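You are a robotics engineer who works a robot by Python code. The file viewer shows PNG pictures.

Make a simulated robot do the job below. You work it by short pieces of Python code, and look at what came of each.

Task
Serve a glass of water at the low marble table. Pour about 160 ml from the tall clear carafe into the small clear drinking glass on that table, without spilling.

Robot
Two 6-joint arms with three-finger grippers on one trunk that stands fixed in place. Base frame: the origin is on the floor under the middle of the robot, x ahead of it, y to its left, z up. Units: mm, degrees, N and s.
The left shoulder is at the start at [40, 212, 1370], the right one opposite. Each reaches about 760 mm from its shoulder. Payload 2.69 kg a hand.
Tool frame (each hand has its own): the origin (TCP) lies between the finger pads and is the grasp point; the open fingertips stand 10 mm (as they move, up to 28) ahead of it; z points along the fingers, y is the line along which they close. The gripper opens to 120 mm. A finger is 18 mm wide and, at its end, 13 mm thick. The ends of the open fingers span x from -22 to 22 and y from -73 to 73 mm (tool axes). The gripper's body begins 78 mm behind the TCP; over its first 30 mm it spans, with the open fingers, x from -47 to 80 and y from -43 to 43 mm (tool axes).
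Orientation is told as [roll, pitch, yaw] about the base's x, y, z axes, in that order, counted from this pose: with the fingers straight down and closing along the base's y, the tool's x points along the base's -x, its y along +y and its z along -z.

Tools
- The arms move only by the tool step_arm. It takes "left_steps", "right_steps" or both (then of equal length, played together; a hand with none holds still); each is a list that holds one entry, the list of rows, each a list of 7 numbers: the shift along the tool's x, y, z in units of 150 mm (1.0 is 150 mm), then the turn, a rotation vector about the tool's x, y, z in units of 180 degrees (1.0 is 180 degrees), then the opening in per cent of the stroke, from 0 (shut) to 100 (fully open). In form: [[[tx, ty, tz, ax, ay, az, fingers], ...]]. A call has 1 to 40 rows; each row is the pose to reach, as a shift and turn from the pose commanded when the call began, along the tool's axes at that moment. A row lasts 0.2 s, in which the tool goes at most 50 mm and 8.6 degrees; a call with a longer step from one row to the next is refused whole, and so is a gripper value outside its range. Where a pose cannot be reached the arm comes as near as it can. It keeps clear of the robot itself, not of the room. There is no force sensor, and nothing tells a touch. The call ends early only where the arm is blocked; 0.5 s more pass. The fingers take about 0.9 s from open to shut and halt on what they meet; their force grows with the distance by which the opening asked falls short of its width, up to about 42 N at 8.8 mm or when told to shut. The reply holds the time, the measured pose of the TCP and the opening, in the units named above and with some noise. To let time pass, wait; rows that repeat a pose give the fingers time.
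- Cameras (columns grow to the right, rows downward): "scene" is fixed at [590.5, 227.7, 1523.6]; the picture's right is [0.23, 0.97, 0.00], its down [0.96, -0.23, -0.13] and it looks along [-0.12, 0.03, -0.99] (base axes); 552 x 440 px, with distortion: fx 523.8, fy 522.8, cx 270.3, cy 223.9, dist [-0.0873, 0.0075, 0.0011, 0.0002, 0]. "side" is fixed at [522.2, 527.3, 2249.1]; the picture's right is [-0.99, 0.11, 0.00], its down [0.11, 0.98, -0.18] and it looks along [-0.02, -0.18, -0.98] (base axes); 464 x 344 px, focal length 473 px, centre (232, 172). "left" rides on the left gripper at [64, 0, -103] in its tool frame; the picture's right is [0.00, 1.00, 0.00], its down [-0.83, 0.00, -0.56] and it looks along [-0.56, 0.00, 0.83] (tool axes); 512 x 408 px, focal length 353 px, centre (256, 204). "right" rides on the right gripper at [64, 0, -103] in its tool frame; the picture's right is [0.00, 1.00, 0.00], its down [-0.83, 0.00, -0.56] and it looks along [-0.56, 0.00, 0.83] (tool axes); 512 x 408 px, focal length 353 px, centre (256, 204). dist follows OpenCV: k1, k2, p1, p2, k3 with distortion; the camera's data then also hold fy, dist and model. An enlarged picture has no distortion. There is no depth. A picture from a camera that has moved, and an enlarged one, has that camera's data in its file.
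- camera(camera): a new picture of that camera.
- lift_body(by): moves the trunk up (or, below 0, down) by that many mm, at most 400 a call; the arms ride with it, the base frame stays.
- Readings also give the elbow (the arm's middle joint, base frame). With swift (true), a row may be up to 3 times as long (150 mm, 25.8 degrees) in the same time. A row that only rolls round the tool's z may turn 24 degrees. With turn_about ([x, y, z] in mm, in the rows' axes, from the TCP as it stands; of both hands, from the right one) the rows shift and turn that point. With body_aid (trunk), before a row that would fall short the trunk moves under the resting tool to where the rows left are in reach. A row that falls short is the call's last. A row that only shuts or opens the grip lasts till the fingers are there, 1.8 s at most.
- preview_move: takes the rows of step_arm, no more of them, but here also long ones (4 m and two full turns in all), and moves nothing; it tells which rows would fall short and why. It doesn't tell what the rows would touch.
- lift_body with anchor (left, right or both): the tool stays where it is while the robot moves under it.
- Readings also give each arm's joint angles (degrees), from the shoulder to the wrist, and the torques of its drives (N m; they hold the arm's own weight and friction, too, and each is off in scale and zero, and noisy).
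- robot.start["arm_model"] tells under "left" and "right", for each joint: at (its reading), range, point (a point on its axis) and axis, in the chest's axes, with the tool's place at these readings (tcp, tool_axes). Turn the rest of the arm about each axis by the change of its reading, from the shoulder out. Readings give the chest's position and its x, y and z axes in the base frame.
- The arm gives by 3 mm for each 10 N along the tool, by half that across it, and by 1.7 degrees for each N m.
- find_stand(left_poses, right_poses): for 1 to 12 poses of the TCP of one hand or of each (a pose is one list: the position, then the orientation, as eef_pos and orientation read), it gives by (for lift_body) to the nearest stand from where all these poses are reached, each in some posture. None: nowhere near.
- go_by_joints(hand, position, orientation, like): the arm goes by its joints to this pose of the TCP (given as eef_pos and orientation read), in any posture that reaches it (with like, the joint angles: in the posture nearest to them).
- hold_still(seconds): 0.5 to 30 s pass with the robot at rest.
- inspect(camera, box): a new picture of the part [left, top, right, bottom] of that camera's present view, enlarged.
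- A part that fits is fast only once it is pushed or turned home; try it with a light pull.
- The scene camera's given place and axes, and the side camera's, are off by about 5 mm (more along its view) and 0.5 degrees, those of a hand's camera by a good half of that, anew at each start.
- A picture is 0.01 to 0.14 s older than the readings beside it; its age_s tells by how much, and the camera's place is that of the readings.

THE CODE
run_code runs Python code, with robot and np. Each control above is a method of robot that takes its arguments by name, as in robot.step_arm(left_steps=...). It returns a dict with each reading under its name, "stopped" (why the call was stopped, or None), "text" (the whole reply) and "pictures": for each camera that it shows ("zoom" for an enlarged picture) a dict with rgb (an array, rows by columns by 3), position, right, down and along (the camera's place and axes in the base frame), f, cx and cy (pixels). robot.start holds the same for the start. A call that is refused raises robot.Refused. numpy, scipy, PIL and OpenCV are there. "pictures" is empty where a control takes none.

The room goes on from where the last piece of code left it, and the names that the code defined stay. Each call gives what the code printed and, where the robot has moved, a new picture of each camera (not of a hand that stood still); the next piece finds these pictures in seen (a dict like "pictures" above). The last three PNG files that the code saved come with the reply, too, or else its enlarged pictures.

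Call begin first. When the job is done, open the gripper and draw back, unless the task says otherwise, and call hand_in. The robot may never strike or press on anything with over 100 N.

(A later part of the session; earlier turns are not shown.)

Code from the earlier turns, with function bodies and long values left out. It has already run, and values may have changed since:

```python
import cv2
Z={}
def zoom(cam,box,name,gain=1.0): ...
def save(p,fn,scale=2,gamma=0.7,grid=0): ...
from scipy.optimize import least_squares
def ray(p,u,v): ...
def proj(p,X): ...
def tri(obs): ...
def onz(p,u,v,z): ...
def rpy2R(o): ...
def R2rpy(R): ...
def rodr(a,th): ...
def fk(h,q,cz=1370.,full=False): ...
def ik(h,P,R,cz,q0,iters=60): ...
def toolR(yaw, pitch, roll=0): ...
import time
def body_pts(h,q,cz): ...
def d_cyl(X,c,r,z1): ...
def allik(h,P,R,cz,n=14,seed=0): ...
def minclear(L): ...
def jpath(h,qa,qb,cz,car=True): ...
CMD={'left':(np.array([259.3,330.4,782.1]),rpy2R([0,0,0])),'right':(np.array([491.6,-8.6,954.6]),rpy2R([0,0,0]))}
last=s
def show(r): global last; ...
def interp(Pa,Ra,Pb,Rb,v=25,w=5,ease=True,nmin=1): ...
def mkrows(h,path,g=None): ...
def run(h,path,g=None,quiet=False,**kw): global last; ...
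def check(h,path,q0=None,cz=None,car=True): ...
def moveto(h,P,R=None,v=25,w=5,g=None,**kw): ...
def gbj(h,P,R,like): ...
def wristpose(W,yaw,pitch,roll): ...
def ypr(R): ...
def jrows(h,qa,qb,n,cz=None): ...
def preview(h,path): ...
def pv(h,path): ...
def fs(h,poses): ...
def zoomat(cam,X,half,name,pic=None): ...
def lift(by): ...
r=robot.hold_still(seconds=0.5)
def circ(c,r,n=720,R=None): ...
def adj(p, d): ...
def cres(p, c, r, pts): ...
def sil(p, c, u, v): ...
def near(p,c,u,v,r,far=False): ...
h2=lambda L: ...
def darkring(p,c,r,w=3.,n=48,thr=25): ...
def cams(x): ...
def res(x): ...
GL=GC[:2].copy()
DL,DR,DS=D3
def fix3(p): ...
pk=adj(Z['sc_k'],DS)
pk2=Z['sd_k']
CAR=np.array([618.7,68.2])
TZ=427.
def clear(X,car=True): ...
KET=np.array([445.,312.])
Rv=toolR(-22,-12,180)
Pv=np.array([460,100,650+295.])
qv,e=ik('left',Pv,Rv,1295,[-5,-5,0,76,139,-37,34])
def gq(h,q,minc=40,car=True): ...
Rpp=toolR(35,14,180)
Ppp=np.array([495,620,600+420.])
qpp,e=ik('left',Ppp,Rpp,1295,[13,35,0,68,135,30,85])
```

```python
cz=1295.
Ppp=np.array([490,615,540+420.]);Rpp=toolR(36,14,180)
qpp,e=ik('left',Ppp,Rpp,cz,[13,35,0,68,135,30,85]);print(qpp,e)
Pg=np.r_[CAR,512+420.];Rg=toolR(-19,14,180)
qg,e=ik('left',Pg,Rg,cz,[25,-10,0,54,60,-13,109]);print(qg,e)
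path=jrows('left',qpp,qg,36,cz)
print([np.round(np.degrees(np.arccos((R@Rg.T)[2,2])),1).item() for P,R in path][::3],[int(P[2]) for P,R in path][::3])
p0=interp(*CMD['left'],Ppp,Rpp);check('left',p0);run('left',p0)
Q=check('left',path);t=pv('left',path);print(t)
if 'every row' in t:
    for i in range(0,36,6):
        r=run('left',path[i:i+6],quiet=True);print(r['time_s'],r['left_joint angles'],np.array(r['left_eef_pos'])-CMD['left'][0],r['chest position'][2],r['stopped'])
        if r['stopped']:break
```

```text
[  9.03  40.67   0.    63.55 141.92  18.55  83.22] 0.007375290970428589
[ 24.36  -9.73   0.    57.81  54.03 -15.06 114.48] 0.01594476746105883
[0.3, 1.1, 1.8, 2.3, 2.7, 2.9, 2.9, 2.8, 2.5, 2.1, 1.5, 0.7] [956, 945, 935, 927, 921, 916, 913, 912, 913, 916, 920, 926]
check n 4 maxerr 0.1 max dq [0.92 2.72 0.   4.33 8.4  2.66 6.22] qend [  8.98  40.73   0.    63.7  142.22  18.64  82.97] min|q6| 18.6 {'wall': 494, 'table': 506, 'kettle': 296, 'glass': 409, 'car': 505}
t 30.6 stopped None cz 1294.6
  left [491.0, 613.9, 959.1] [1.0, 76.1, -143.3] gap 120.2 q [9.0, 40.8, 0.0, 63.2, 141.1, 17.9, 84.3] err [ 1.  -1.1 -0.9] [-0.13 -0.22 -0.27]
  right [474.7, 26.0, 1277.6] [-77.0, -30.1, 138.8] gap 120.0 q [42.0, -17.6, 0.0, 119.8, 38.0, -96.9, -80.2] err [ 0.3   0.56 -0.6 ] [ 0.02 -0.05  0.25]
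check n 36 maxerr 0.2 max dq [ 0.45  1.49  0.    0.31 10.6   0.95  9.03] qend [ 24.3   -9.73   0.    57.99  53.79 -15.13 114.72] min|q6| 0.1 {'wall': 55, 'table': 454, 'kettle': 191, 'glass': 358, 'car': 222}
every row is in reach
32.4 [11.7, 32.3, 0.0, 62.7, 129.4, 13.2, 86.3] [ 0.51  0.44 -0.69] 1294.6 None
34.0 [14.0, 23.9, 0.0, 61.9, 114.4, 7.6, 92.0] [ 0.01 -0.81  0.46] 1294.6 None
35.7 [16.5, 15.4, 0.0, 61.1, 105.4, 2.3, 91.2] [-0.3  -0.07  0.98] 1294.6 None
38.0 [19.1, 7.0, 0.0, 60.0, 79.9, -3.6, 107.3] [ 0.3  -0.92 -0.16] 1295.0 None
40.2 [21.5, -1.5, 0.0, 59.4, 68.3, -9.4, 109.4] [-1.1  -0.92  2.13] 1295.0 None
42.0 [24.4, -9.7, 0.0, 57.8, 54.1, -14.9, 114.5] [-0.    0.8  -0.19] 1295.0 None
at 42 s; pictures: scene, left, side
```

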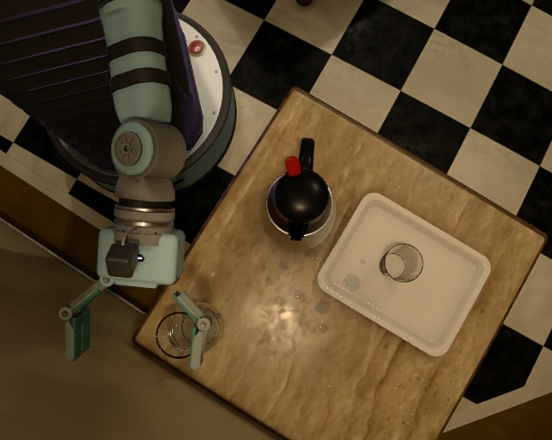

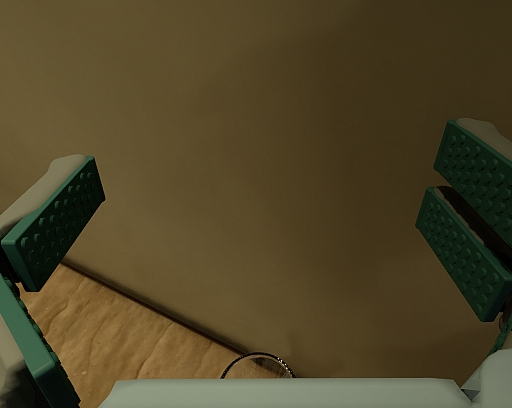

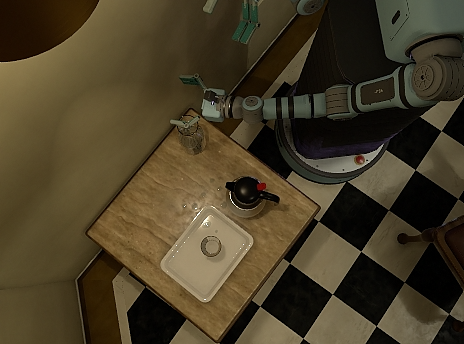

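```python
def go(h,P,R=None,v=25,w=5,minc=25,car=True,g=None,quiet=False):
    R=CMD[h][1] if R is None else R
    path=interp(*CMD[h],np.array(P,float),R,v,w);return gopath(h,path,minc,car,g,quiet)
def gopath(h,path,minc=25,car=True,g=None,quiet=False):
    Q=check(h,path,car=car);c=minclear([clear(body_pts(h,q,last['chest position'][2]),car) for q in Q])
    t=pv(h,path[:40])
    if 'every row' not in t or min(c.values())<minc: raise Exception(t+str(c))
    r=run(h,path,g,quiet)
    if r['stopped']: raise Exception(r['text'])
    return r
def safelift(by,minc=25,car=True,skip=()):
    cz=last['chest position'][2]
    for h in('left','right'):
        c=minclear([clear(body_pts(h,last[h+'_joint angles'],cz+by*t),car) for t in np.linspace(0,1,11)]);print(h,c)
        if min(v for k,v in c.items() if k not in skip)<minc: raise Exception('too close')
    return lift(by)
go('left',[460,100,945],toolR(-22,-12,180))
safelift(-150);robot.hold_still(seconds=1)
save(zoomat('left',np.r_[CAR,550],150,'c1'),'a.png')
safelift(-130);r=robot.hold_still(seconds=1)
save(zoomat('left',np.r_[CAR,560],150,'c2'),'b.png')
```

```text
check n 11 maxerr 0.2 max dq [ 4.33  0.74  0.    3.7  15.17  4.15 14.42] qend [ -4.92  -4.88   0.    76.21 139.55 -36.87  34.07] min|q6| 14.9 {'wall': 57, 'table': 427, 'kettle': 214, 'glass': 468, 'car': 238}
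t 44.5 stopped None cz 1295.0
  left [460.7, 99.7, 945.5] [-179.9, 78.1, -21.8] gap 120.2 q [-4.9, -4.7, 0.0, 76.3, 139.5, -36.7, 34.3] err [ 0.7 -0.3  0.5] [0.06 0.09 0.1 ]
  right [474.8, 25.7, 1277.5] [-77.2, -30.1, 138.8] gap 120.0 q [42.0, -17.6, 0.0, 119.9, 38.0, -96.8, -80.3] err [ 0.4   0.26 -0.7 ] [ 0.15 -0.17  0.15]
left {'wall': 193, 'table': 279, 'kettle': 100, 'glass': 360, 'car': 152}
right {'wall': 65, 'table': 544, 'kettle': 422, 'glass': 666, 'car': 398}
t 46.2 stopped None cz 1206.1
  left [460.6, 101.1, 857.2] [-179.8, 78.1, -21.9] gap 120.2 q [-4.9, -4.8, 0.0, 76.7, 139.1, -36.5, 34.6] err [ 0.6  1.1 62.2] [ 0.08  0.08 -0.1 ]
  right [475.3, 25.4, 1189.6] [-77.1, -30.0, 138.6] gap 120.0 q [42.1, -17.7, 0.0, 119.8, 38.0, -96.8, -80.2] err [ 0.9  -0.04 61.4 ] [ 0.02 -0.19  0.  ]
["left hand out of reach, approached as far as the arm can: row 1 (row 1: the arm would meet the robot's body; short by 62.0 mm and 0.0 degrees)", 'trunk travel left (down, up): [-333.0, 164.0]']
left {'wall': 192, 'table': 213, 'kettle': 61, 'glass': 321, 'car': 114}
right {'wall': 65, 'table': 484, 'kettle': 364, 'glass': 614, 'car': 335}
t 48.0 stopped None cz 1195.3
  left [461.5, 99.7, 846.0] [-179.8, 78.1, -21.8] gap 120.2 q [-4.8, -4.7, 0.0, 76.2, 139.5, -36.7, 34.2] err [  1.5  -0.3 181. ] [0.08 0.08 0.  ]
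  right [475.3, 25.5, 1178.9] [-77.1, -30.1, 138.7] gap 120.0 q [42.0, -17.5, 0.0, 119.8, 38.1, -96.7, -80.2] err [  0.9    0.06 180.7 ] [ 0.09 -0.11  0.1 ]
["left hand out of reach, approached as far as the arm can: row 1 (row 1: the arm would meet the robot's body; short by 119.0 mm and 0.0 degrees)", 'trunk travel left (down, up): [-322.0, 175.0]']
at 49 s; pictures: scene, right, left, side, a.png, b.png
```

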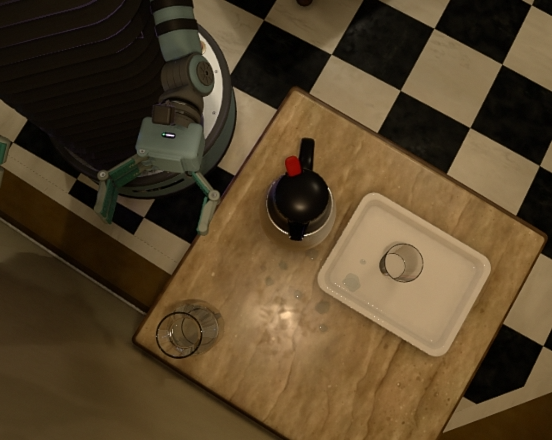

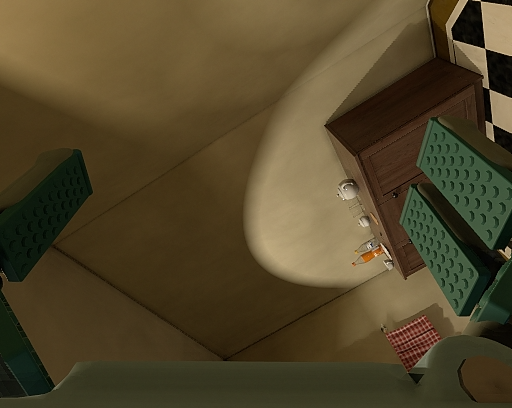

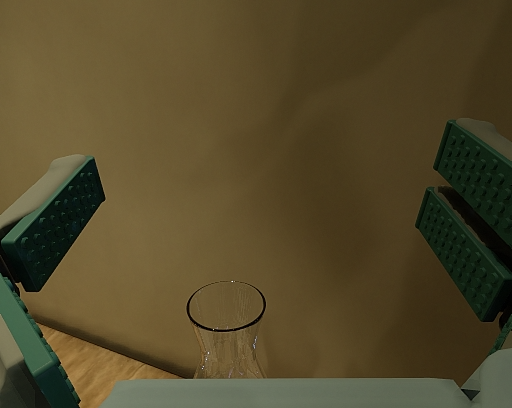

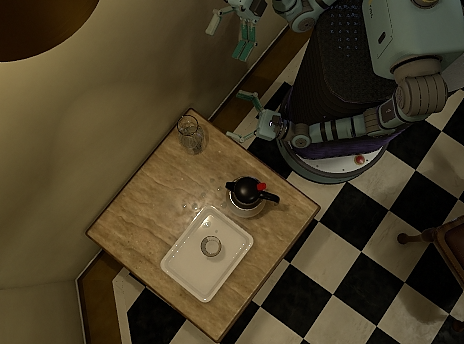

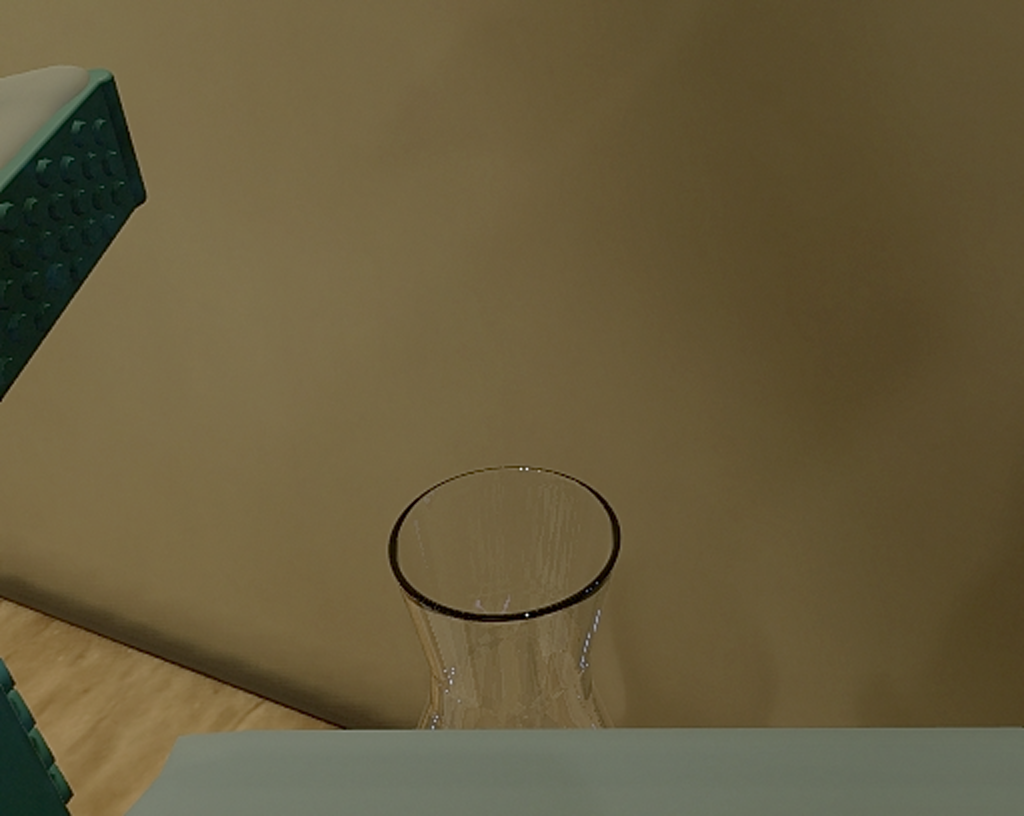

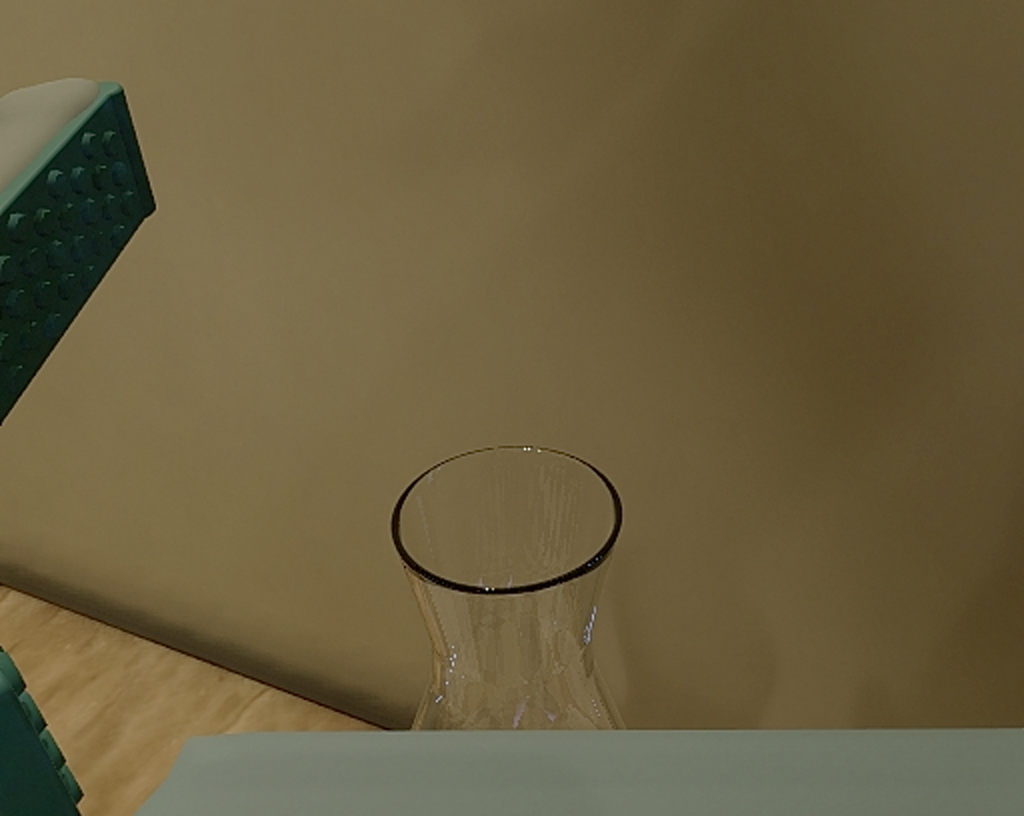

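```python
CMD['left']=(np.array([460,100,845.]),CMD['left'][1]);CMD['right']=(np.r_[CMD['right'][0][:2],1178.2],CMD['right'][1])
def lift(by):
    z0=last['trunk travel left (down, up)'][1]
    r=robot.lift_body(by=float(by));dz=z0-r['trunk travel left (down, up)'][1]
    if abs(dz-by)<2.5:dz=by
    for h in CMD:CMD[h]=(CMD[h][0]+[0,0,dz],CMD[h][1])
    show(r);print([l for l in r['text'].split('\n') if 'travel' in l or 'short' in l])
    if dz!=by: raise Exception('lift fell short')
    return r
t0=time.time()
for yaw in(-15,-20,-26,-32):
    print('L',yaw,[(pitch,z,fs('left',[(np.r_[CAR,z],toolR(yaw,pitch,180))])) for pitch in(5,14,25) for z in(510,540,620)])
print(time.time()-t0)
for yaw in(15,25,35):
    print('R',yaw,[(pitch,z,fs('right',[(np.r_[CAR,z],toolR(yaw,pitch,180))])) for pitch in(5,14,25) for z in(510,540,620)])
```

```text
L -15 [(5, 510, None), (5, 540, None), (5, 620, None), (14, 510, None), (14, 540, None), (14, 620, -200.0), (25, 510, None), (25, 540, None), (25, 620, None)]
L -20 [(5, 510, None), (5, 540, None), (5, 620, None), (14, 510, None), (14, 540, None), (14, 620, -200.0), (25, 510, None), (25, 540, None), (25, 620, -200.0)]
L -26 [(5, 510, None), (5, 540, None), (5, 620, None), (14, 510, None), (14, 540, None), (14, 620, -200.0), (25, 510, None), (25, 540, None), (25, 620, -200.0)]
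L -32 [(5, 510, None), (5, 540, None), (5, 620, None), (14, 510, None), (14, 540, None), (14, 620, None), (25, 510, None), (25, 540, None), (25, 620, -200.0)]
4.684793472290039
R 15 [(5, 510, None), (5, 540, None), (5, 620, None), (14, 510, None), (14, 540, None), (14, 620, None), (25, 510, None), (25, 540, None), (25, 620, None)]
R 25 [(5, 510, None), (5, 540, None), (5, 620, None), (14, 510, None), (14, 540, None), (14, 620, None), (25, 510, None), (25, 540, None), (25, 620, None)]
R 35 [(5, 510, None), (5, 540, None), (5, 620, None), (14, 510, None), (14, 540, None), (14, 620, None), (25, 510, None), (25, 540, None), (25, 620, None)]
at 49 s; pictures: scene, side
```

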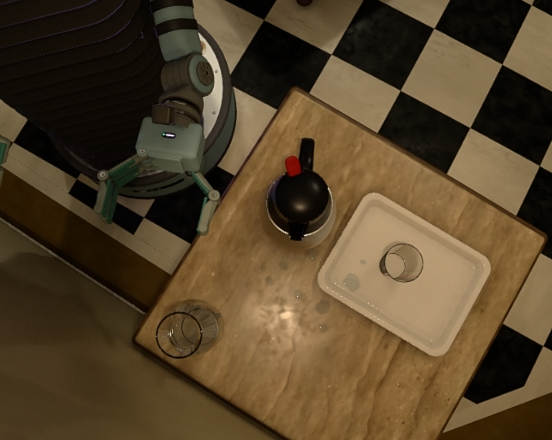

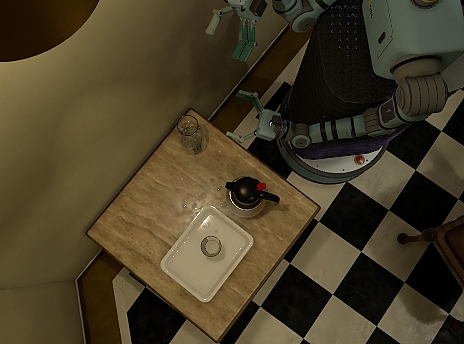

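```python
cz=last['chest position'][2]
go('left',[620,130,cz-300],toolR(-22,5,180))
q=[48,3,0,85,60,-40,130]
P,R,pts,_=fk('left',q,925,True);print(P,ypr(R),pts[3],clear(body_pts('left',q,925)))
gopath('left',jrows('left',last['left_joint angles'],q,16))
safelift(-150)
safelift(-120)
```

```text
check n 11 maxerr 0.1 max dq [ 4.04  0.72  0.    2.05 11.46  3.44 12.32] qend [ 22.26  -0.08   0.    69.55  72.63 -22.99 106.7 ] min|q6| 21.7 {'wall': 101, 'table': 330, 'kettle': 136, 'glass': 392, 'car': 185}
t 51.5 stopped None cz 1195.3
  left [619.5, 130.3, 895.7] [1.3, 85.3, 159.0] gap 120.2 q [22.3, 0.1, 0.0, 69.3, 74.2, -23.1, 105.4] err [-0.5  0.3  0.4] [-0.21 -0.24 -0.3 ]
  right [475.5, 25.3, 1178.5] [-77.1, -30.1, 138.6] gap 120.0 q [41.9, -17.5, 0.0, 119.8, 38.1, -96.8, -80.3] err [ 1.1  -0.14  0.3 ] [ 0.09 -0.11  0.  ]
[646.22 112.61 951.64] [ -33.78  -15.56 -169.66] [276.22 228.15 749.85] {'wall': 80, 'table': 263, 'kettle': 59, 'glass': 340, 'car': 202}
check n 16 maxerr 0.0 max dq [1.61 0.18 0.   0.99 0.9  1.06 1.55] qend [ 48.   3.   0.  85.  60. -40. 130.] min|q6| 23.1 {'wall': 73, 'table': 436, 'kettle': 194, 'glass': 417, 'car': 209}
t 55.2 stopped None cz 1195.3
  left [644.8, 113.6, 1222.8] [-147.6, 71.6, 0.2] gap 120.2 q [48.0, 3.1, 0.0, 85.3, 59.6, -40.1, 130.7] err [-1.42  0.99  0.86] [-0.13  0.21  0.14]
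  right [475.4, 25.4, 1178.5] [-77.1, -30.1, 138.7] gap 120.0 q [41.9, -17.5, 0.0, 119.8, 38.1, -96.7, -80.3] err [ 1.   -0.04  0.3 ] [ 0.09 -0.11  0.1 ]
left {'wall': 81, 'table': 383, 'kettle': 156, 'glass': 424, 'car': 299}
right {'wall': 64, 'table': 458, 'kettle': 339, 'glass': 591, 'car': 305}
t 57.6 stopped None cz 1045.4
  left [646.1, 113.3, 1075.4] [-147.8, 71.4, 0.1] gap 120.2 q [48.1, 3.1, 0.0, 85.3, 59.5, -40.1, 130.8] err [-0.12  0.69  3.46] [-0.19  0.01  0.23]
  right [475.0, 25.3, 1029.9] [-77.1, -30.1, 138.7] gap 120.0 q [42.3, -17.5, 0.0, 119.8, 38.1, -96.9, -80.0] err [ 0.6  -0.14  1.7 ] [ 0.09 -0.11  0.1 ]
['trunk travel left (down, up): [-172.0, 325.0]']
left {'wall': 81, 'table': 264, 'kettle': 59, 'glass': 340, 'car': 204}
right {'wall': 64, 'table': 365, 'kettle': 258, 'glass': 514, 'car': 205}
t 59.6 stopped None cz 924.0
  left [645.8, 112.7, 953.6] [-147.8, 71.4, 0.1] gap 120.2 q [48.1, 3.1, 0.0, 85.3, 59.5, -40.1, 130.8] err [-0.42  0.09  1.66] [-0.19  0.01  0.23]
  right [474.4, 25.7, 908.0] [-77.1, -30.1, 138.7] gap 120.0 q [42.2, -17.6, 0.0, 119.8, 38.0, -96.9, -80.1] err [ 0.    0.26 -0.2 ] [ 0.09 -0.11  0.1 ]
['trunk travel left (down, up): [-52.0, 445.0]']
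at 60 s; pictures: scene, right, left, side
```

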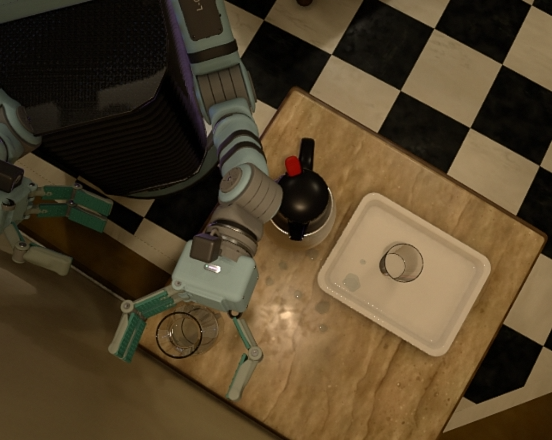

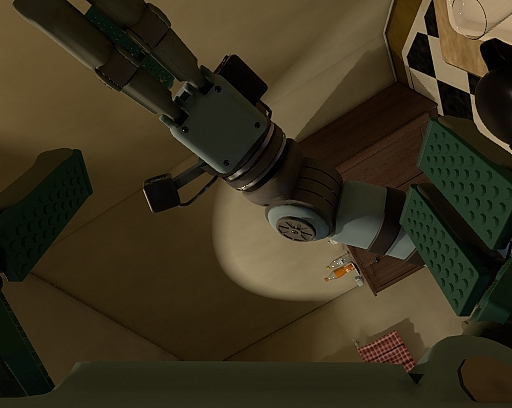

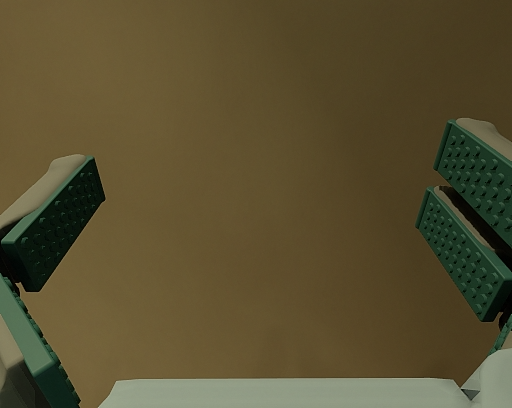

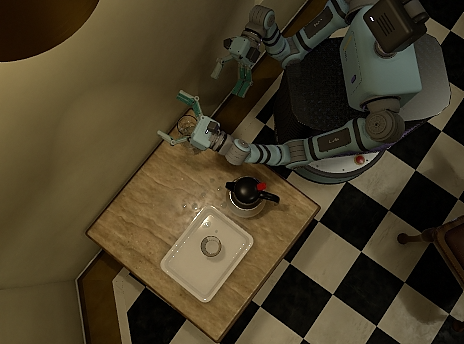

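```python
import re
def firstbad(t):
    if 'every row' in t:return None
    return int(re.search(r'row (\d+)',t).group(1))
qc=last['left_joint angles'];cz=925.
def probe(cz):
    qc=last['left_joint angles']
    for q2 in(-13,-10,-7,-3,5,20):
        qs=[55,q2,0,40,60,-30,130];qe=[5,q2,0,40,60,-30,130]
        t=pv('left',jrows('left',qc,qs,4,cz)+jrows('left',qs,qe,34,cz));b=firstbad(t)
        print(q2,'first bad q1',None if b is None else round(55-(b-4)*50/34,1),t[t.find('(row'):][:70])
probe(cz)
for yaw in(-16,-20,-24):
  for pitch,z in((10,520),(10,540),(15,505),(15,520),(15,540),(20,505),(20,520)):
    q,e=ik('left',np.r_[CAR,z],toolR(yaw,pitch,180),cz,[30,-10,0,45,60,-15,110],150)
    print(yaw,pitch,z,q,round(e),pv('left',jrows('left',qc,q,12,cz))[:90])
```

```text
-13 first bad q1 31.5 (row 20: the arm would meet the robot's body; short by 3.0 mm and 0.0 
-10 first bad q1 30.0 (row 21: the arm would meet the robot's body; short by 20.0 mm and 2.0
-7 first bad q1 30.0 (row 21: the arm would meet the robot's body; short by 20.0 mm and 2.0
-3 first bad q1 31.5 (row 20: the arm would meet the robot's body; short by 4.0 mm and 0.0 
5 first bad q1 None h
20 first bad q1 None h
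-16 10 520 [ 31.19  -9.53   0.    30.86 149.15 -18.44  19.49] 0 left hand would fall short: row 12 (row 12: the arm would meet the robot's body; short by 
-16 10 540 [ 26.68 -10.1    0.    44.35 124.95 -11.67  43.49] 0 left hand would fall short: row 10, 11, 12 (row 10: the arm would meet the robot's body; s
-16 15 505 [ 32.    -9.64   0.    30.41 141.83 -13.44  26.61] 0 left hand would fall short: row 12 (row 12: the arm would meet the robot's body; short by 
-16 15 520 [ 28.33 -10.07   0.    41.17 111.82  -9.02  56.38] 0 left hand would fall short: row 10, 11, 12 (row 10: the arm would meet the robot's body; s
-16 15 540 [ 25.59 -10.65   0.    50.9   65.78  -9.11 102.18] 0 left hand would fall short: row 9, 10, 11, 12 (row 9: the arm would meet the robot's body;
-16 20 505 [ 29.85 -10.18   0.    39.33  80.33  -7.18  87.67] 0 left hand would fall short: row 11, 12 (row 11: the arm would meet the robot's body; short
-16 20 520 [ 27.58 -10.59   0.    47.04  46.58  -9.71 121.17] 0 left hand would fall short: row 10, 11, 12 (row 10: the arm would meet the robot's body; s
-20 10 520 [ 32.36  -7.86   0.    29.19 137.49 -21.36  30.97] 0 every row is in reach
-20 10 540 [ 27.56  -8.33   0.    43.38 113.48 -15.75  55.35] 0 left hand would fall short: row 10, 11, 12 (row 10: the arm would meet the robot's body; s
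-20 15 505 [ 33.2   -8.     0.    28.66 128.44 -16.93  39.58] 0 every row is in reach
-20 15 520 [ 29.23  -8.37   0.    40.12 102.49 -13.6   65.73] 0 left hand would fall short: row 11, 12 (row 11: the arm would meet the robot's body; short
-20 15 540 [ 26.4   -8.84   0.    50.11  72.17 -13.91  96.26] 0 left hand would fall short: row 10, 11, 12 (row 10: the arm would meet the robot's body; s
-20 20 505 [ 30.76  -8.53   0.    38.21  82.51 -12.08  85.22] 0 left hand would fall short: row 12 (row 12: the arm would meet the robot's body; short by 
-20 20 520 [ 28.37  -8.88   0.    46.28  58.61 -14.   109.21] 0 left hand would fall short: row 11, 12 (row 11: the arm would meet the robot's body; short
-24 10 520 [ 34.56  -6.22   0.    25.37 130.86 -25.67  37.17] 0 every row is in reach
-24 10 540 [ 28.99  -6.59   0.    41.3  108.72 -20.43  60.36] 0 left hand would fall short: row 11, 12 (row 11: the arm would meet the robot's body; short
-24 15 505 [ 35.3   -6.4    0.    25.04 122.12 -21.48  45.26] 0 every row is in reach
-24 15 520 [ 30.72  -6.69   0.    37.84 100.19 -18.48  67.92] 0 left hand would fall short: row 12 (row 12: the arm would meet the robot's body; short by 
-24 15 540 [ 27.65  -7.06   0.    48.42  77.08 -18.64  91.71] 0 left hand would fall short: row 10, 11, 12 (row 10: the arm would meet the robot's body; s
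-24 20 505 [ 32.24  -6.9    0.    35.95  85.47 -16.89  81.84] 0 every row is in reach
-24 20 520 [ 29.62  -7.19   0.    44.56  66.61 -18.35 101.17] 0 left hand would fall short: row 11, 12 (row 11: the arm would meet the robot's body; short
at 60 s; pictures: scene, side
```

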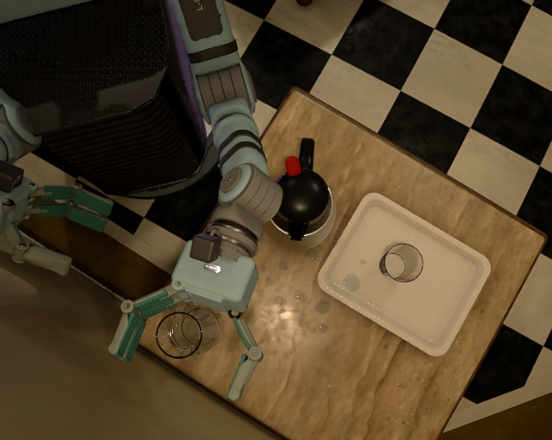

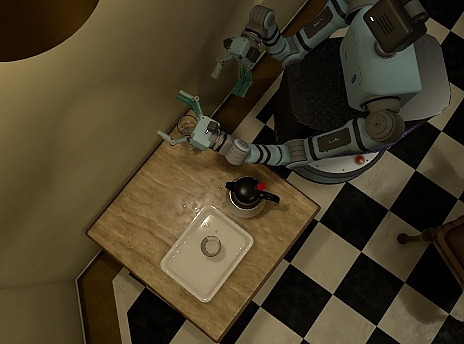

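```python
RIMC=[(adj(Z['sc_car'],DS),None),(adj(Z['r_car'],DR),None),(adj(Z['c1'],DL),None),(adj(Z['c2'],DL),None)]
c0=np.r_[CAR,673.6]
obs=[(p,darkring(p,c0,36,w=6,thr=15)) for p,_ in RIMC];print([len(o[1]) for o in obs])
f=least_squares(lambda x:np.concatenate([cres(p,x[:3],x[3],u) for p,u in obs]),np.r_[c0,36],loss='soft_l1',f_scale=0.5);print(f.x,[np.std(cres(p,f.x[:3],f.x[3],u)).round(2) for p,u in obs])
CC=f.x[:3]
p=adj(Z['l_car'],DL)
print([tuple(np.round(sil(p,CC,*h2(x)),1).tolist()) for x in[(355,155),(275,280),(210,390),(190,470),(598,230),(572,310),(525,430),(497,490),(440,555),(355,655),(322,720)]])
pts=h2([(270,310),(300,270),(370,256),(470,285),(540,360),(500,420),(430,436),(340,415),(290,372)])
f=least_squares(lambda x:cres(p,np.r_[CC[:2],x[0]],x[1],pts),[500,45]);print('water',f.x,f.fun)
pts=h2([(375,135),(430,114),(500,122),(570,165),(598,215)])
f=least_squares(lambda x:cres(p,np.r_[CC[:2],x[0]],x[1],pts),[427,48]);print('base',f.x,f.fun)
for W in([380,-130,640],[390,-120,620],[400,-120,660],[380,-140,580],[350,-130,540]):
  for yaw in(60,70):
    Pp,Rp=wristpose(W,yaw,10,90)
    q,e=ik('right',Pp,Rp,925,[35,-12,0,70,60,-60,30],200);print(W,yaw,Pp,Pp+Rp@[64,0,-103],q,round(e),clear(body_pts('right',q,925)))
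```

```text
[48, 44, 43, 42]
[618.78  67.99 676.39  35.93] [np.float64(0.36), np.float64(0.38), np.float64(0.24), np.float64(0.68)]
[(49.2, 433.6), (49.8, 499.5), (48.9, 547.4), (41.5, 574.6), (46.0, 422.9), (48.2, 465.8), (48.4, 522.5), (47.2, 548.0), (38.1, 575.5), (26.5, 613.2), (25.4, 633.8)]
water [504.7   46.54] [ 0.33  1.05  0.06 -1.24  0.44 -1.3  -0.15  0.81 -0.42]
base [431.85  48.  ] [ 0.53  0.7   0.28 -0.69 -0.77]
[380, -130, 640] 60 [488.53  57.97 601.73] [382.38   2.13 619.61] [ 14.95 -12.62   0.    77.44  64.31 -58.41   9.47] 0 {'wall': 84, 'table': 85, 'kettle': 169, 'glass': 388, 'car': 64}
[380, -130, 640] 70 [454.24  73.96 601.73] [359.4    0.53 619.61] [ 14.95 -12.62   0.    77.43  65.89 -68.16   7.01] 0 {'wall': 84, 'table': 87, 'kettle': 148, 'glass': 382, 'car': 96}
[390, -120, 620] 60 [498.53  67.97 581.73] [392.38  12.13 599.61] [ 17.97 -12.91   0.    67.95  67.96 -55.09   2.66] 0 {'wall': 84, 'table': 65, 'kettle': 157, 'glass': 370, 'car': 54}
[390, -120, 620] 70 [464.24  83.96 581.73] [369.4   10.53 599.61] [ 17.97 -12.91   0.    67.95  68.3  -64.94   0.75] 0 {'wall': 84, 'table': 65, 'kettle': 134, 'glass': 363, 'car': 86}
[400, -120, 660] 60 [508.53  67.97 621.73] [402.38  12.13 639.61] [ 19.35 -13.88   0.    75.31  61.78 -58.25  12.4 ] 0 {'wall': 77, 'table': 105, 'kettle': 162, 'glass': 374, 'car': 44}
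[400, -120, 660] 70 [474.24  83.96 621.73] [379.4   10.53 639.61] [ 19.35 -13.88   0.    75.31  63.89 -67.92   9.7 ] 0 {'wall': 77, 'table': 105, 'kettle': 142, 'glass': 367, 'car': 76}
[380, -140, 580] 60 [488.53  47.97 541.73] [382.38  -7.87 559.61] [ 17.53  -9.38   0.    59.77  77.31 -54.09  -8.02] 0 {'wall': 77, 'table': 27, 'kettle': 167, 'glass': 381, 'car': 58}
[380, -140, 580] 70 [454.24  63.96 541.73] [359.4   -9.47 559.61] [ 17.54  -9.38   0.    59.77  75.62 -63.83  -8.89] 0 {'wall': 77, 'table': 31, 'kettle': 146, 'glass': 375, 'car': 92}
[350, -130, 540] 60 [458.53  57.97 501.73] [352.38   2.13 519.61] [ 14.62 -10.22   0.    53.29  83.21 -52.45 -19.5 ] 0 {'wall': 105, 'table': 7, 'kettle': 146, 'glass': 374, 'car': 82}
[350, -130, 540] 70 [424.24  73.96 501.73] [329.4    0.53 519.61] [ 14.62 -10.22   0.    53.29  79.34 -61.75 -19.13] 0 {'wall': 105, 'table': 19, 'kettle': 129, 'glass': 370, 'car': 119}
at 60 s; pictures: none, as the robot has not moved
```

```python
CAR=CC[:2].copy()
Rg=toolR(-20,12,180)
for cz in(920,925,928,930,933):
    q,e=ik('left',np.r_[CAR,515],Rg,cz,[30,-10,0,45,120,-15,50],300);print(cz,q,round(e,1),clear(body_pts('left',q,cz),False))
qg,e=ik('left',np.r_[CAR,515],Rg,925,[30,-10,0,45,120,-15,50],300)
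print(pv('left',jrows('left',last['left_joint angles'],qg,12,925.)))
safelift(300)
path=jrows('left',last['left_joint angles'],qg,24,1225.)
gopath('left',path)
```

```text
920 [ 30.7   -8.08   0.    34.45 125.94 -17.26  42.44] 0.2 {'wall': 56, 'table': 58, 'kettle': 44, 'glass': 268}
925 [ 32.27  -7.96   0.    30.08 132.88 -19.06  35.41] 0.0 {'wall': 55, 'table': 58, 'kettle': 44, 'glass': 268}
928 [ 33.43  -7.89   0.    27.01 136.88 -20.41  31.34] 0.1 {'wall': 55, 'table': 58, 'kettle': 44, 'glass': 268}
930 [ 34.38  -7.83   0.    24.58 139.63 -21.51  28.55] 0.1 {'wall': 56, 'table': 58, 'kettle': 44, 'glass': 268}
933 [ 36.49  -7.75   0.    19.41 144.51 -23.92  23.59] 0.1 {'wall': 56, 'table': 58, 'kettle': 44, 'glass': 268}
every row is in reach
left {'wall': 81, 'table': 263, 'kettle': 58, 'glass': 340, 'car': 203}
right {'wall': 65, 'table': 364, 'kettle': 257, 'glass': 513, 'car': 204}
t 63.8 stopped None cz 1222.8
  left [646.7, 111.4, 1251.5] [-147.8, 71.5, 0.1] gap 120.2 q [48.2, 3.0, 0.0, 85.2, 59.4, -40.1, 130.8] err [ 0.48 -1.21 -0.44] [-0.19  0.11  0.23]
  right [474.9, 25.7, 1207.0] [-76.9, -30.1, 138.7] gap 120.0 q [42.4, -17.6, 0.0, 119.7, 38.0, -97.0, -80.0] err [ 0.5   0.26 -1.2 ] [-0.04  0.    0.2 ]
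['trunk travel left (down, up): [-352.0, 145.0]']
check n 24 maxerr 0.1 max dq [0.8  0.46 0.   2.27 3.02 1.03 3.93] qend [ 31.48  -8.01   0.    32.24 129.61 -18.14  38.73] min|q6| 18.1 {'wall': 33, 'table': 358, 'kettle': 161, 'glass': 387, 'car': 122}
t 69.1 stopped None cz 1222.8
  left [618.2, 68.4, 816.4] [-0.5, 78.0, 159.5] gap 120.2 q [30.8, -7.9, 0.0, 33.8, 127.5, -17.8, 40.8] err [-0.56  0.4   1.37] [ 0.1  -0.04 -0.01]
  right [474.1, 25.7, 1208.5] [-77.0, -30.1, 138.8] gap 120.0 q [42.4, -17.7, 0.0, 119.9, 37.9, -97.1, -80.0] err [-0.3   0.26  0.3 ] [ 0.02 -0.05  0.25]
at 69 s; pictures: scene, right, left, side
```

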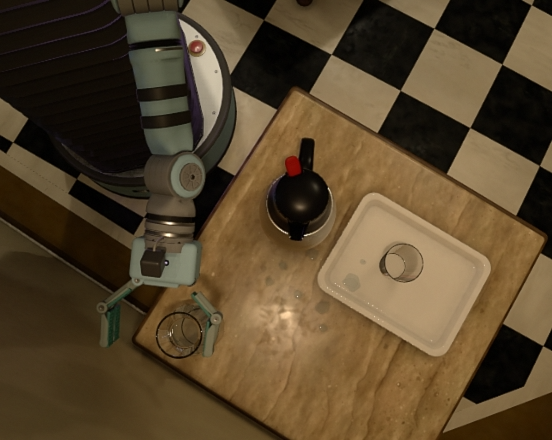

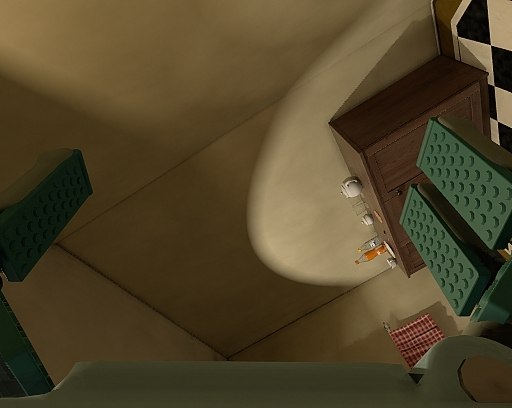

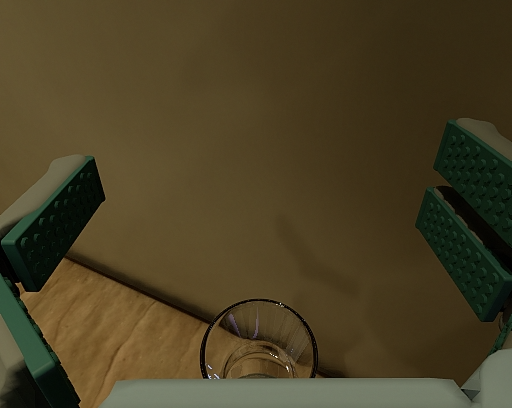

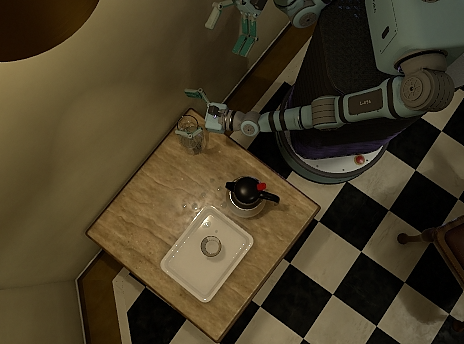

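```python
moveto('left',np.r_[CAR,807.])
safelift(-80,minc=15)
r=robot.hold_still(seconds=0.7);show(r)
pc=robot.camera(camera='left')['pictures']['left'];Z['c3']=pc
p=adj(pc,DL);u=darkring(p,CC,36,w=6,thr=12);print(len(u))
f=least_squares(lambda x:cres(p,x[:3],35.93,u),CC,loss='soft_l1',f_scale=0.3);print(f.x,np.std(f.fun))
# finger pads in the tool frame, as a check of the camera's sideways offset
Pm=np.array(r['left_eef_pos']);Rm=rpy2R(r['left_orientation'])
print('rim in tool',Rm.T@(f.x-Pm))
a=pc['rgb'].copy()
for X in([0,-60,10],[9,-60,10],[-9,-60,10],[22,60,10],[4,60,10],[-4,60,10],[-22,60,10]):
    uu=proj(p,Pm+Rm@np.array(X))[0];cv2.circle(a,(int(uu[0]),int(uu[1])),1,(255,0,0),-1)
save(a,'a.png')
```

```text
t 70.1 stopped None cz 1225.1
  left [620.1, 68.0, 807.5] [-0.3, 78.0, 159.7] gap 120.2 q [35.0, -7.7, 0.0, 23.1, 141.0, -22.3, 27.1] err [1.32 0.01 0.5 ] [ 0.06 -0.03 -0.01]
  right [474.2, 25.6, 1208.4] [-77.0, -30.1, 138.8] gap 120.0 q [42.2, -17.7, 0.0, 119.9, 37.9, -97.0, -80.1] err [-0.2   0.16  0.2 ] [ 0.02 -0.05  0.25]
left {'wall': 56, 'table': 272, 'kettle': 100, 'glass': 331, 'car': 40}
right {'wall': 65, 'table': 544, 'kettle': 423, 'glass': 667, 'car': 399}
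t 71.6 stopped None cz 1144.9
  left [620.3, 68.2, 727.3] [-0.2, 78.0, 159.7] gap 120.2 q [36.3, -7.7, 0.0, 20.4, 143.3, -23.4, 24.8] err [1.52 0.21 0.3 ] [ 0.04 -0.02 -0.1 ]
  right [474.5, 26.2, 1130.1] [-77.0, -30.1, 138.8] gap 120.0 q [42.3, -17.6, 0.0, 119.8, 38.0, -96.9, -80.1] err [0.1  0.76 1.9 ] [ 0.02 -0.05  0.25]
['trunk travel left (down, up): [-272.0, 225.0]']
t 72.3 stopped None cz 1145.0
  left [619.9, 68.4, 727.0] [-0.3, 78.0, 159.7] gap 120.2 q [36.2, -7.7, 0.0, 20.3, 143.5, -23.5, 24.6] err [1.12 0.41 0.  ] [ 0.06 -0.03 -0.01]
  right [474.6, 26.2, 1129.8] [-77.0, -30.1, 138.8] gap 120.0 q [42.2, -17.6, 0.0, 119.8, 38.0, -96.9, -80.1] err [0.2  0.76 1.6 ] [ 0.02 -0.05  0.25]
47
[618.31  67.23 677.42] 0.25608780969532663
rim in tool [-48.72   1.7    9.24]
at 72 s; pictures: scene, right, left, side, a.png
```

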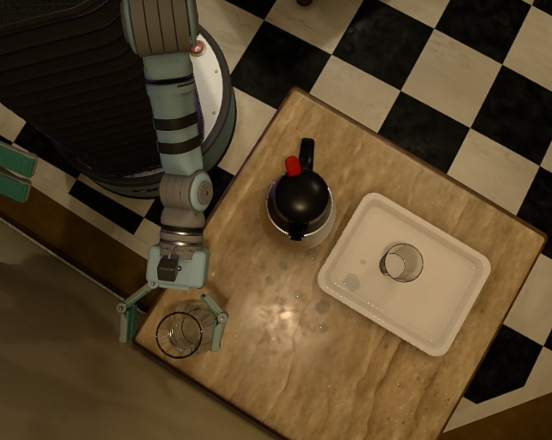

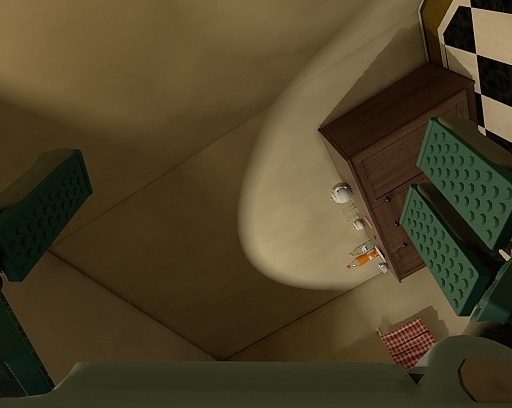

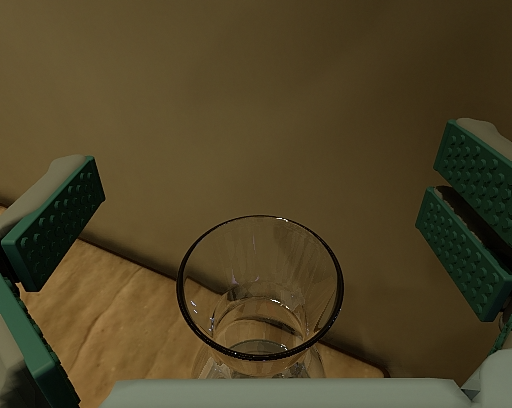

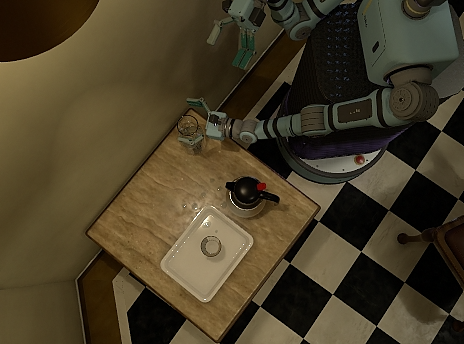

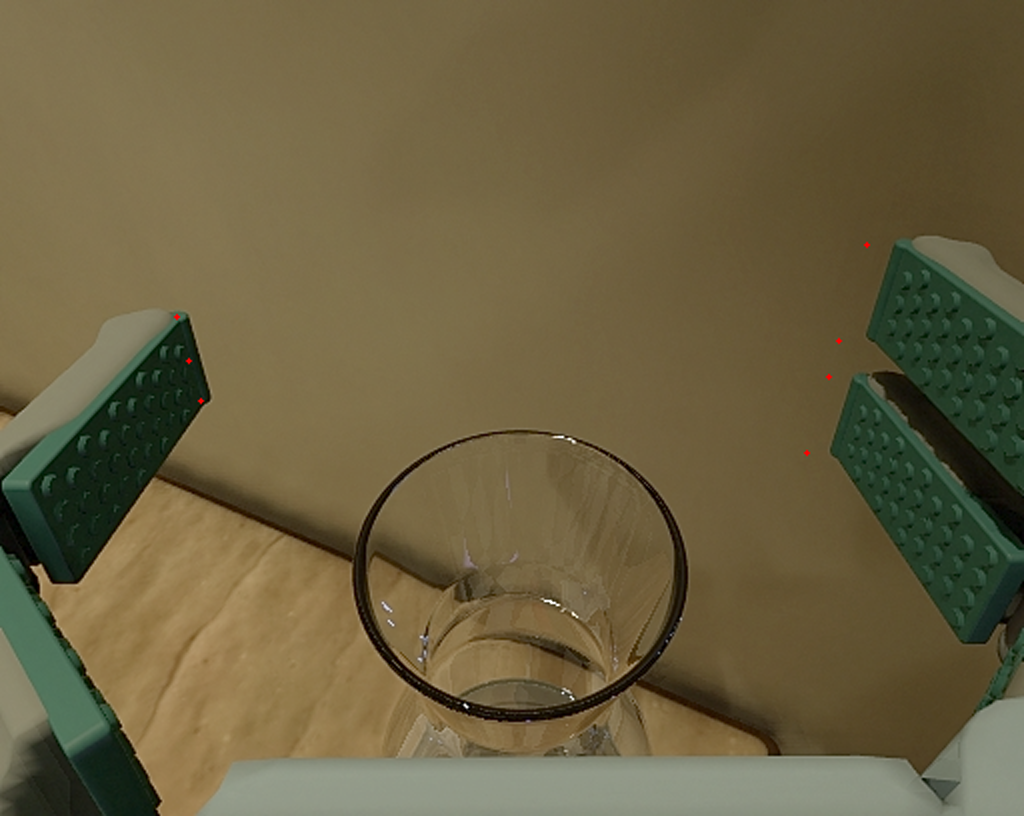

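```python
CAR=np.array([618.5,67.8]);CC=np.r_[CAR,676.8]
moveto('left',[617.0,68.3,727.])
safelift(-130,minc=25,skip=('car',))
r=robot.hold_still(seconds=0.5);show(r)
save(zoom('scene',[110,250,260,380],'sc_a'),'a.png')
```

```text
t 73.0 stopped None cz 1145.0
  left [617.4, 68.7, 728.9] [-0.3, 78.0, 159.7] gap 120.2 q [34.5, -7.7, 0.0, 24.0, 140.2, -22.0, 27.9] err [0.4 0.4 1.9] [ 0.06 -0.03 -0.01]
  right [474.6, 26.3, 1129.7] [-77.0, -30.1, 138.8] gap 120.0 q [42.2, -17.7, 0.0, 119.8, 37.9, -96.9, -80.1] err [0.2  0.86 1.5 ] [ 0.02 -0.05  0.25]
left {'wall': 57, 'table': 142, 'kettle': 58, 'glass': 276, 'car': 5}
right {'wall': 65, 'table': 434, 'kettle': 317, 'glass': 571, 'car': 280}
t 75.0 stopped None cz 1014.1
  left [617.3, 67.7, 599.2] [-0.3, 78.0, 159.7] gap 120.2 q [34.4, -7.7, 0.0, 24.2, 140.1, -21.9, 28.0] err [ 0.3 -0.6  2.2] [ 0.06 -0.03 -0.01]
  right [474.4, 25.3, 1000.1] [-77.1, -30.0, 138.6] gap 120.0 q [42.3, -17.6, 0.0, 119.8, 38.0, -96.9, -80.0] err [ 0.   -0.14  1.9 ] [ 0.02 -0.19  0.  ]
['trunk travel left (down, up): [-142.0, 355.0]']
t 75.5 stopped None cz 1014.1
  left [617.1, 67.9, 598.8] [-0.3, 78.0, 159.7] gap 120.2 q [34.4, -7.7, 0.0, 24.2, 140.2, -22.0, 27.9] err [ 0.1 -0.4  1.8] [ 0.06 -0.03 -0.01]
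  right [474.5, 25.4, 999.7] [-77.2, -30.1, 138.7] gap 120.0 q [42.3, -17.6, 0.0, 119.8, 38.0, -96.9, -80.0] err [ 0.1  -0.04  1.5 ] [ 0.15 -0.17  0.05]
at 76 s; pictures: scene, right, left, side, a.png
```

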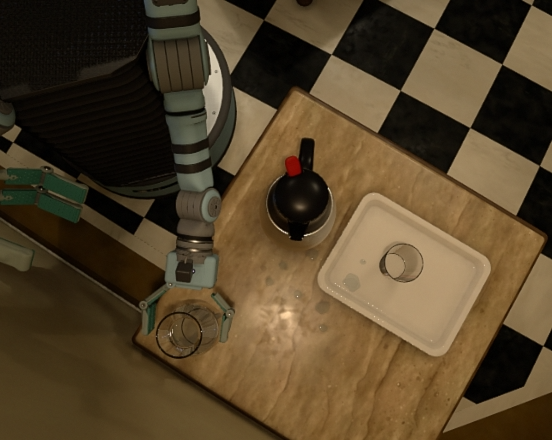

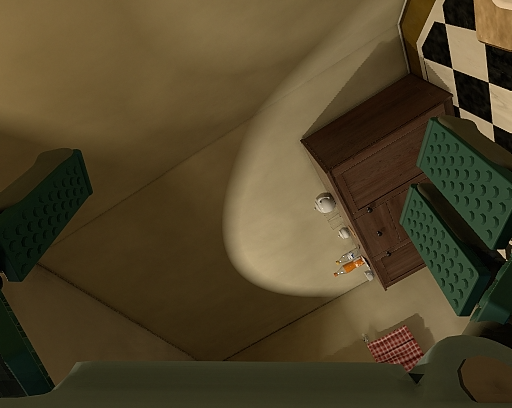

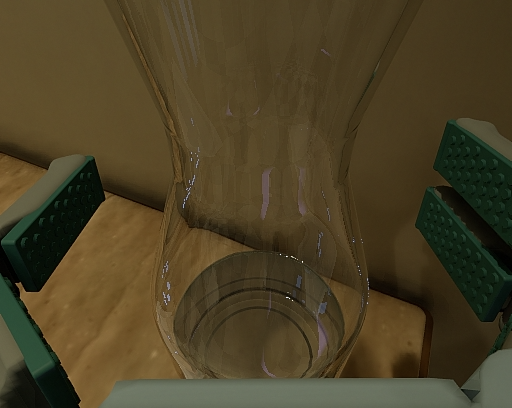

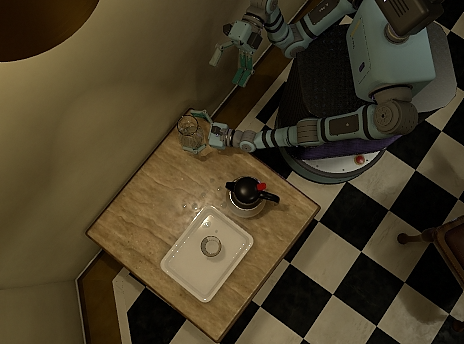

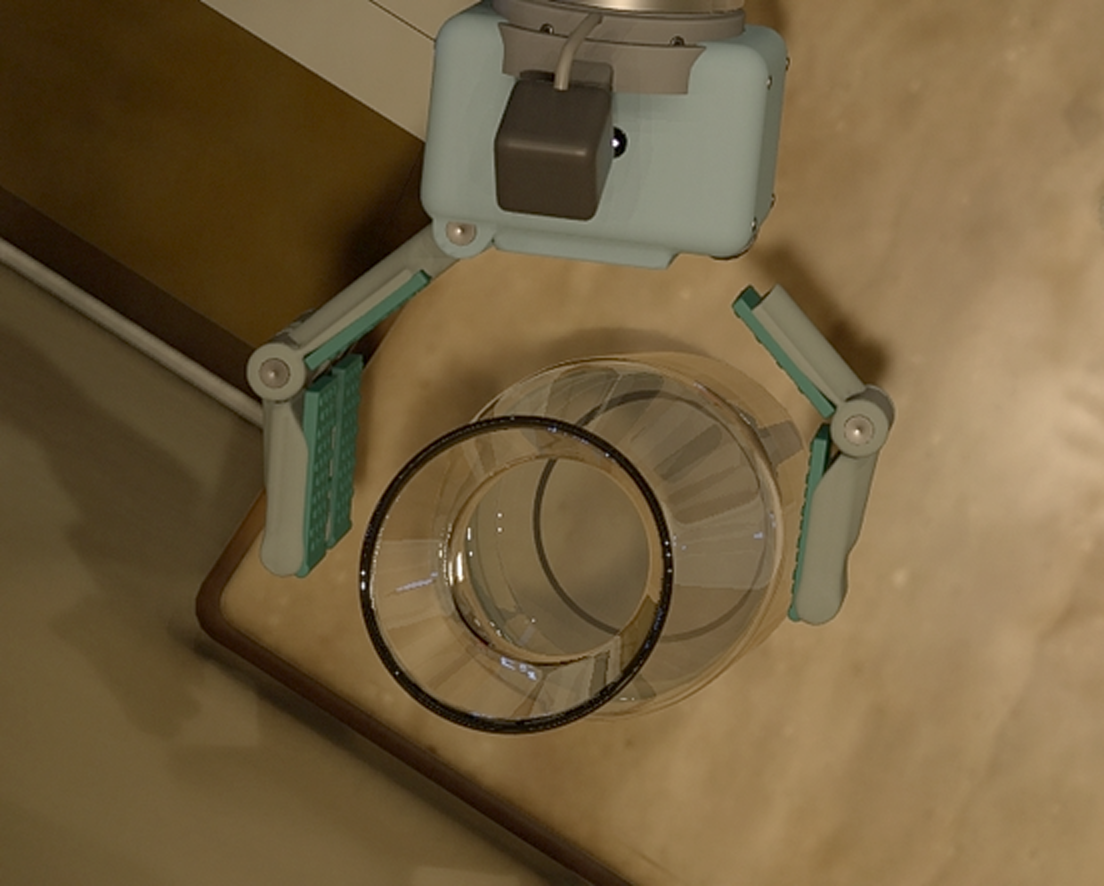

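```python
Z['c4']=seen['left']
safelift(-45,minc=25,skip=('car',))
robot.hold_still(seconds=0.5);Z['c5']=robot.camera(camera='left')['pictures']['left']
safelift(-38,minc=25,skip=('car',))
r=robot.hold_still(seconds=0.5);show(r);print(r['left_joint torques']);TQ0=np.array(r['left_joint torques'])
Z['c6']=robot.camera(camera='left')['pictures']['left']
save(zoom('scene',[110,250,260,380],'sc_b'),'a.png');save(Z['c6'],'b.png')
```

```text
left {'wall': 57, 'table': 96, 'kettle': 51, 'glass': 268, 'car': -3}
right {'wall': 65, 'table': 398, 'kettle': 285, 'glass': 541, 'car': 241}
t 76.7 stopped None cz 970.1
  left [618.2, 68.6, 554.1] [-0.3, 78.1, 159.7] gap 120.2 q [34.3, -7.7, 0.0, 24.2, 140.1, -22.0, 28.0] err [1.2 0.3 2.1] [ 0.02 -0.12 -0.01]
  right [474.4, 24.9, 954.1] [-77.2, -30.1, 138.7] gap 120.0 q [42.2, -17.6, 0.0, 119.7, 38.0, -96.8, -80.1] err [ 0.   -0.54  0.9 ] [ 0.15 -0.17  0.05]
['trunk travel left (down, up): [-97.0, 400.0]']
left {'wall': 57, 'table': 58, 'kettle': 43, 'glass': 267, 'car': -2}
right {'wall': 65, 'table': 370, 'kettle': 261, 'glass': 517, 'car': 210}
t 78.3 stopped None cz 930.7
  left [617.9, 68.2, 515.4] [-0.3, 78.1, 159.7] gap 120.2 q [34.5, -7.7, 0.0, 23.9, 140.4, -22.1, 27.7] err [ 0.9 -0.1  1.4] [ 0.02 -0.12 -0.01]
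  right [474.4, 26.1, 916.5] [-77.0, -29.8, 138.7] gap 120.0 q [42.2, -17.6, 0.0, 119.8, 38.0, -96.9, -80.1] err [0.   0.66 1.3 ] [-0.18 -0.28  0.15]
['trunk travel left (down, up): [-59.0, 438.0]']
t 78.8 stopped None cz 930.7
  left [617.9, 68.4, 515.0] [-0.3, 78.0, 159.7] gap 120.2 q [34.5, -7.7, 0.0, 23.9, 140.4, -22.1, 27.7] err [0.9 0.1 1. ] [ 0.06 -0.03 -0.01]
  right [474.6, 26.0, 916.2] [-77.1, -30.1, 138.7] gap 120.0 q [42.1, -17.6, 0.0, 119.9, 38.0, -96.9, -80.1] err [0.2  0.56 1.  ] [ 0.09 -0.11  0.1 ]
[12.07, -2.39, -0.03, 5.56, 0.32, -1.23, 0.07]
at 79 s; pictures: scene, right, left, side, a.png, b.png
```

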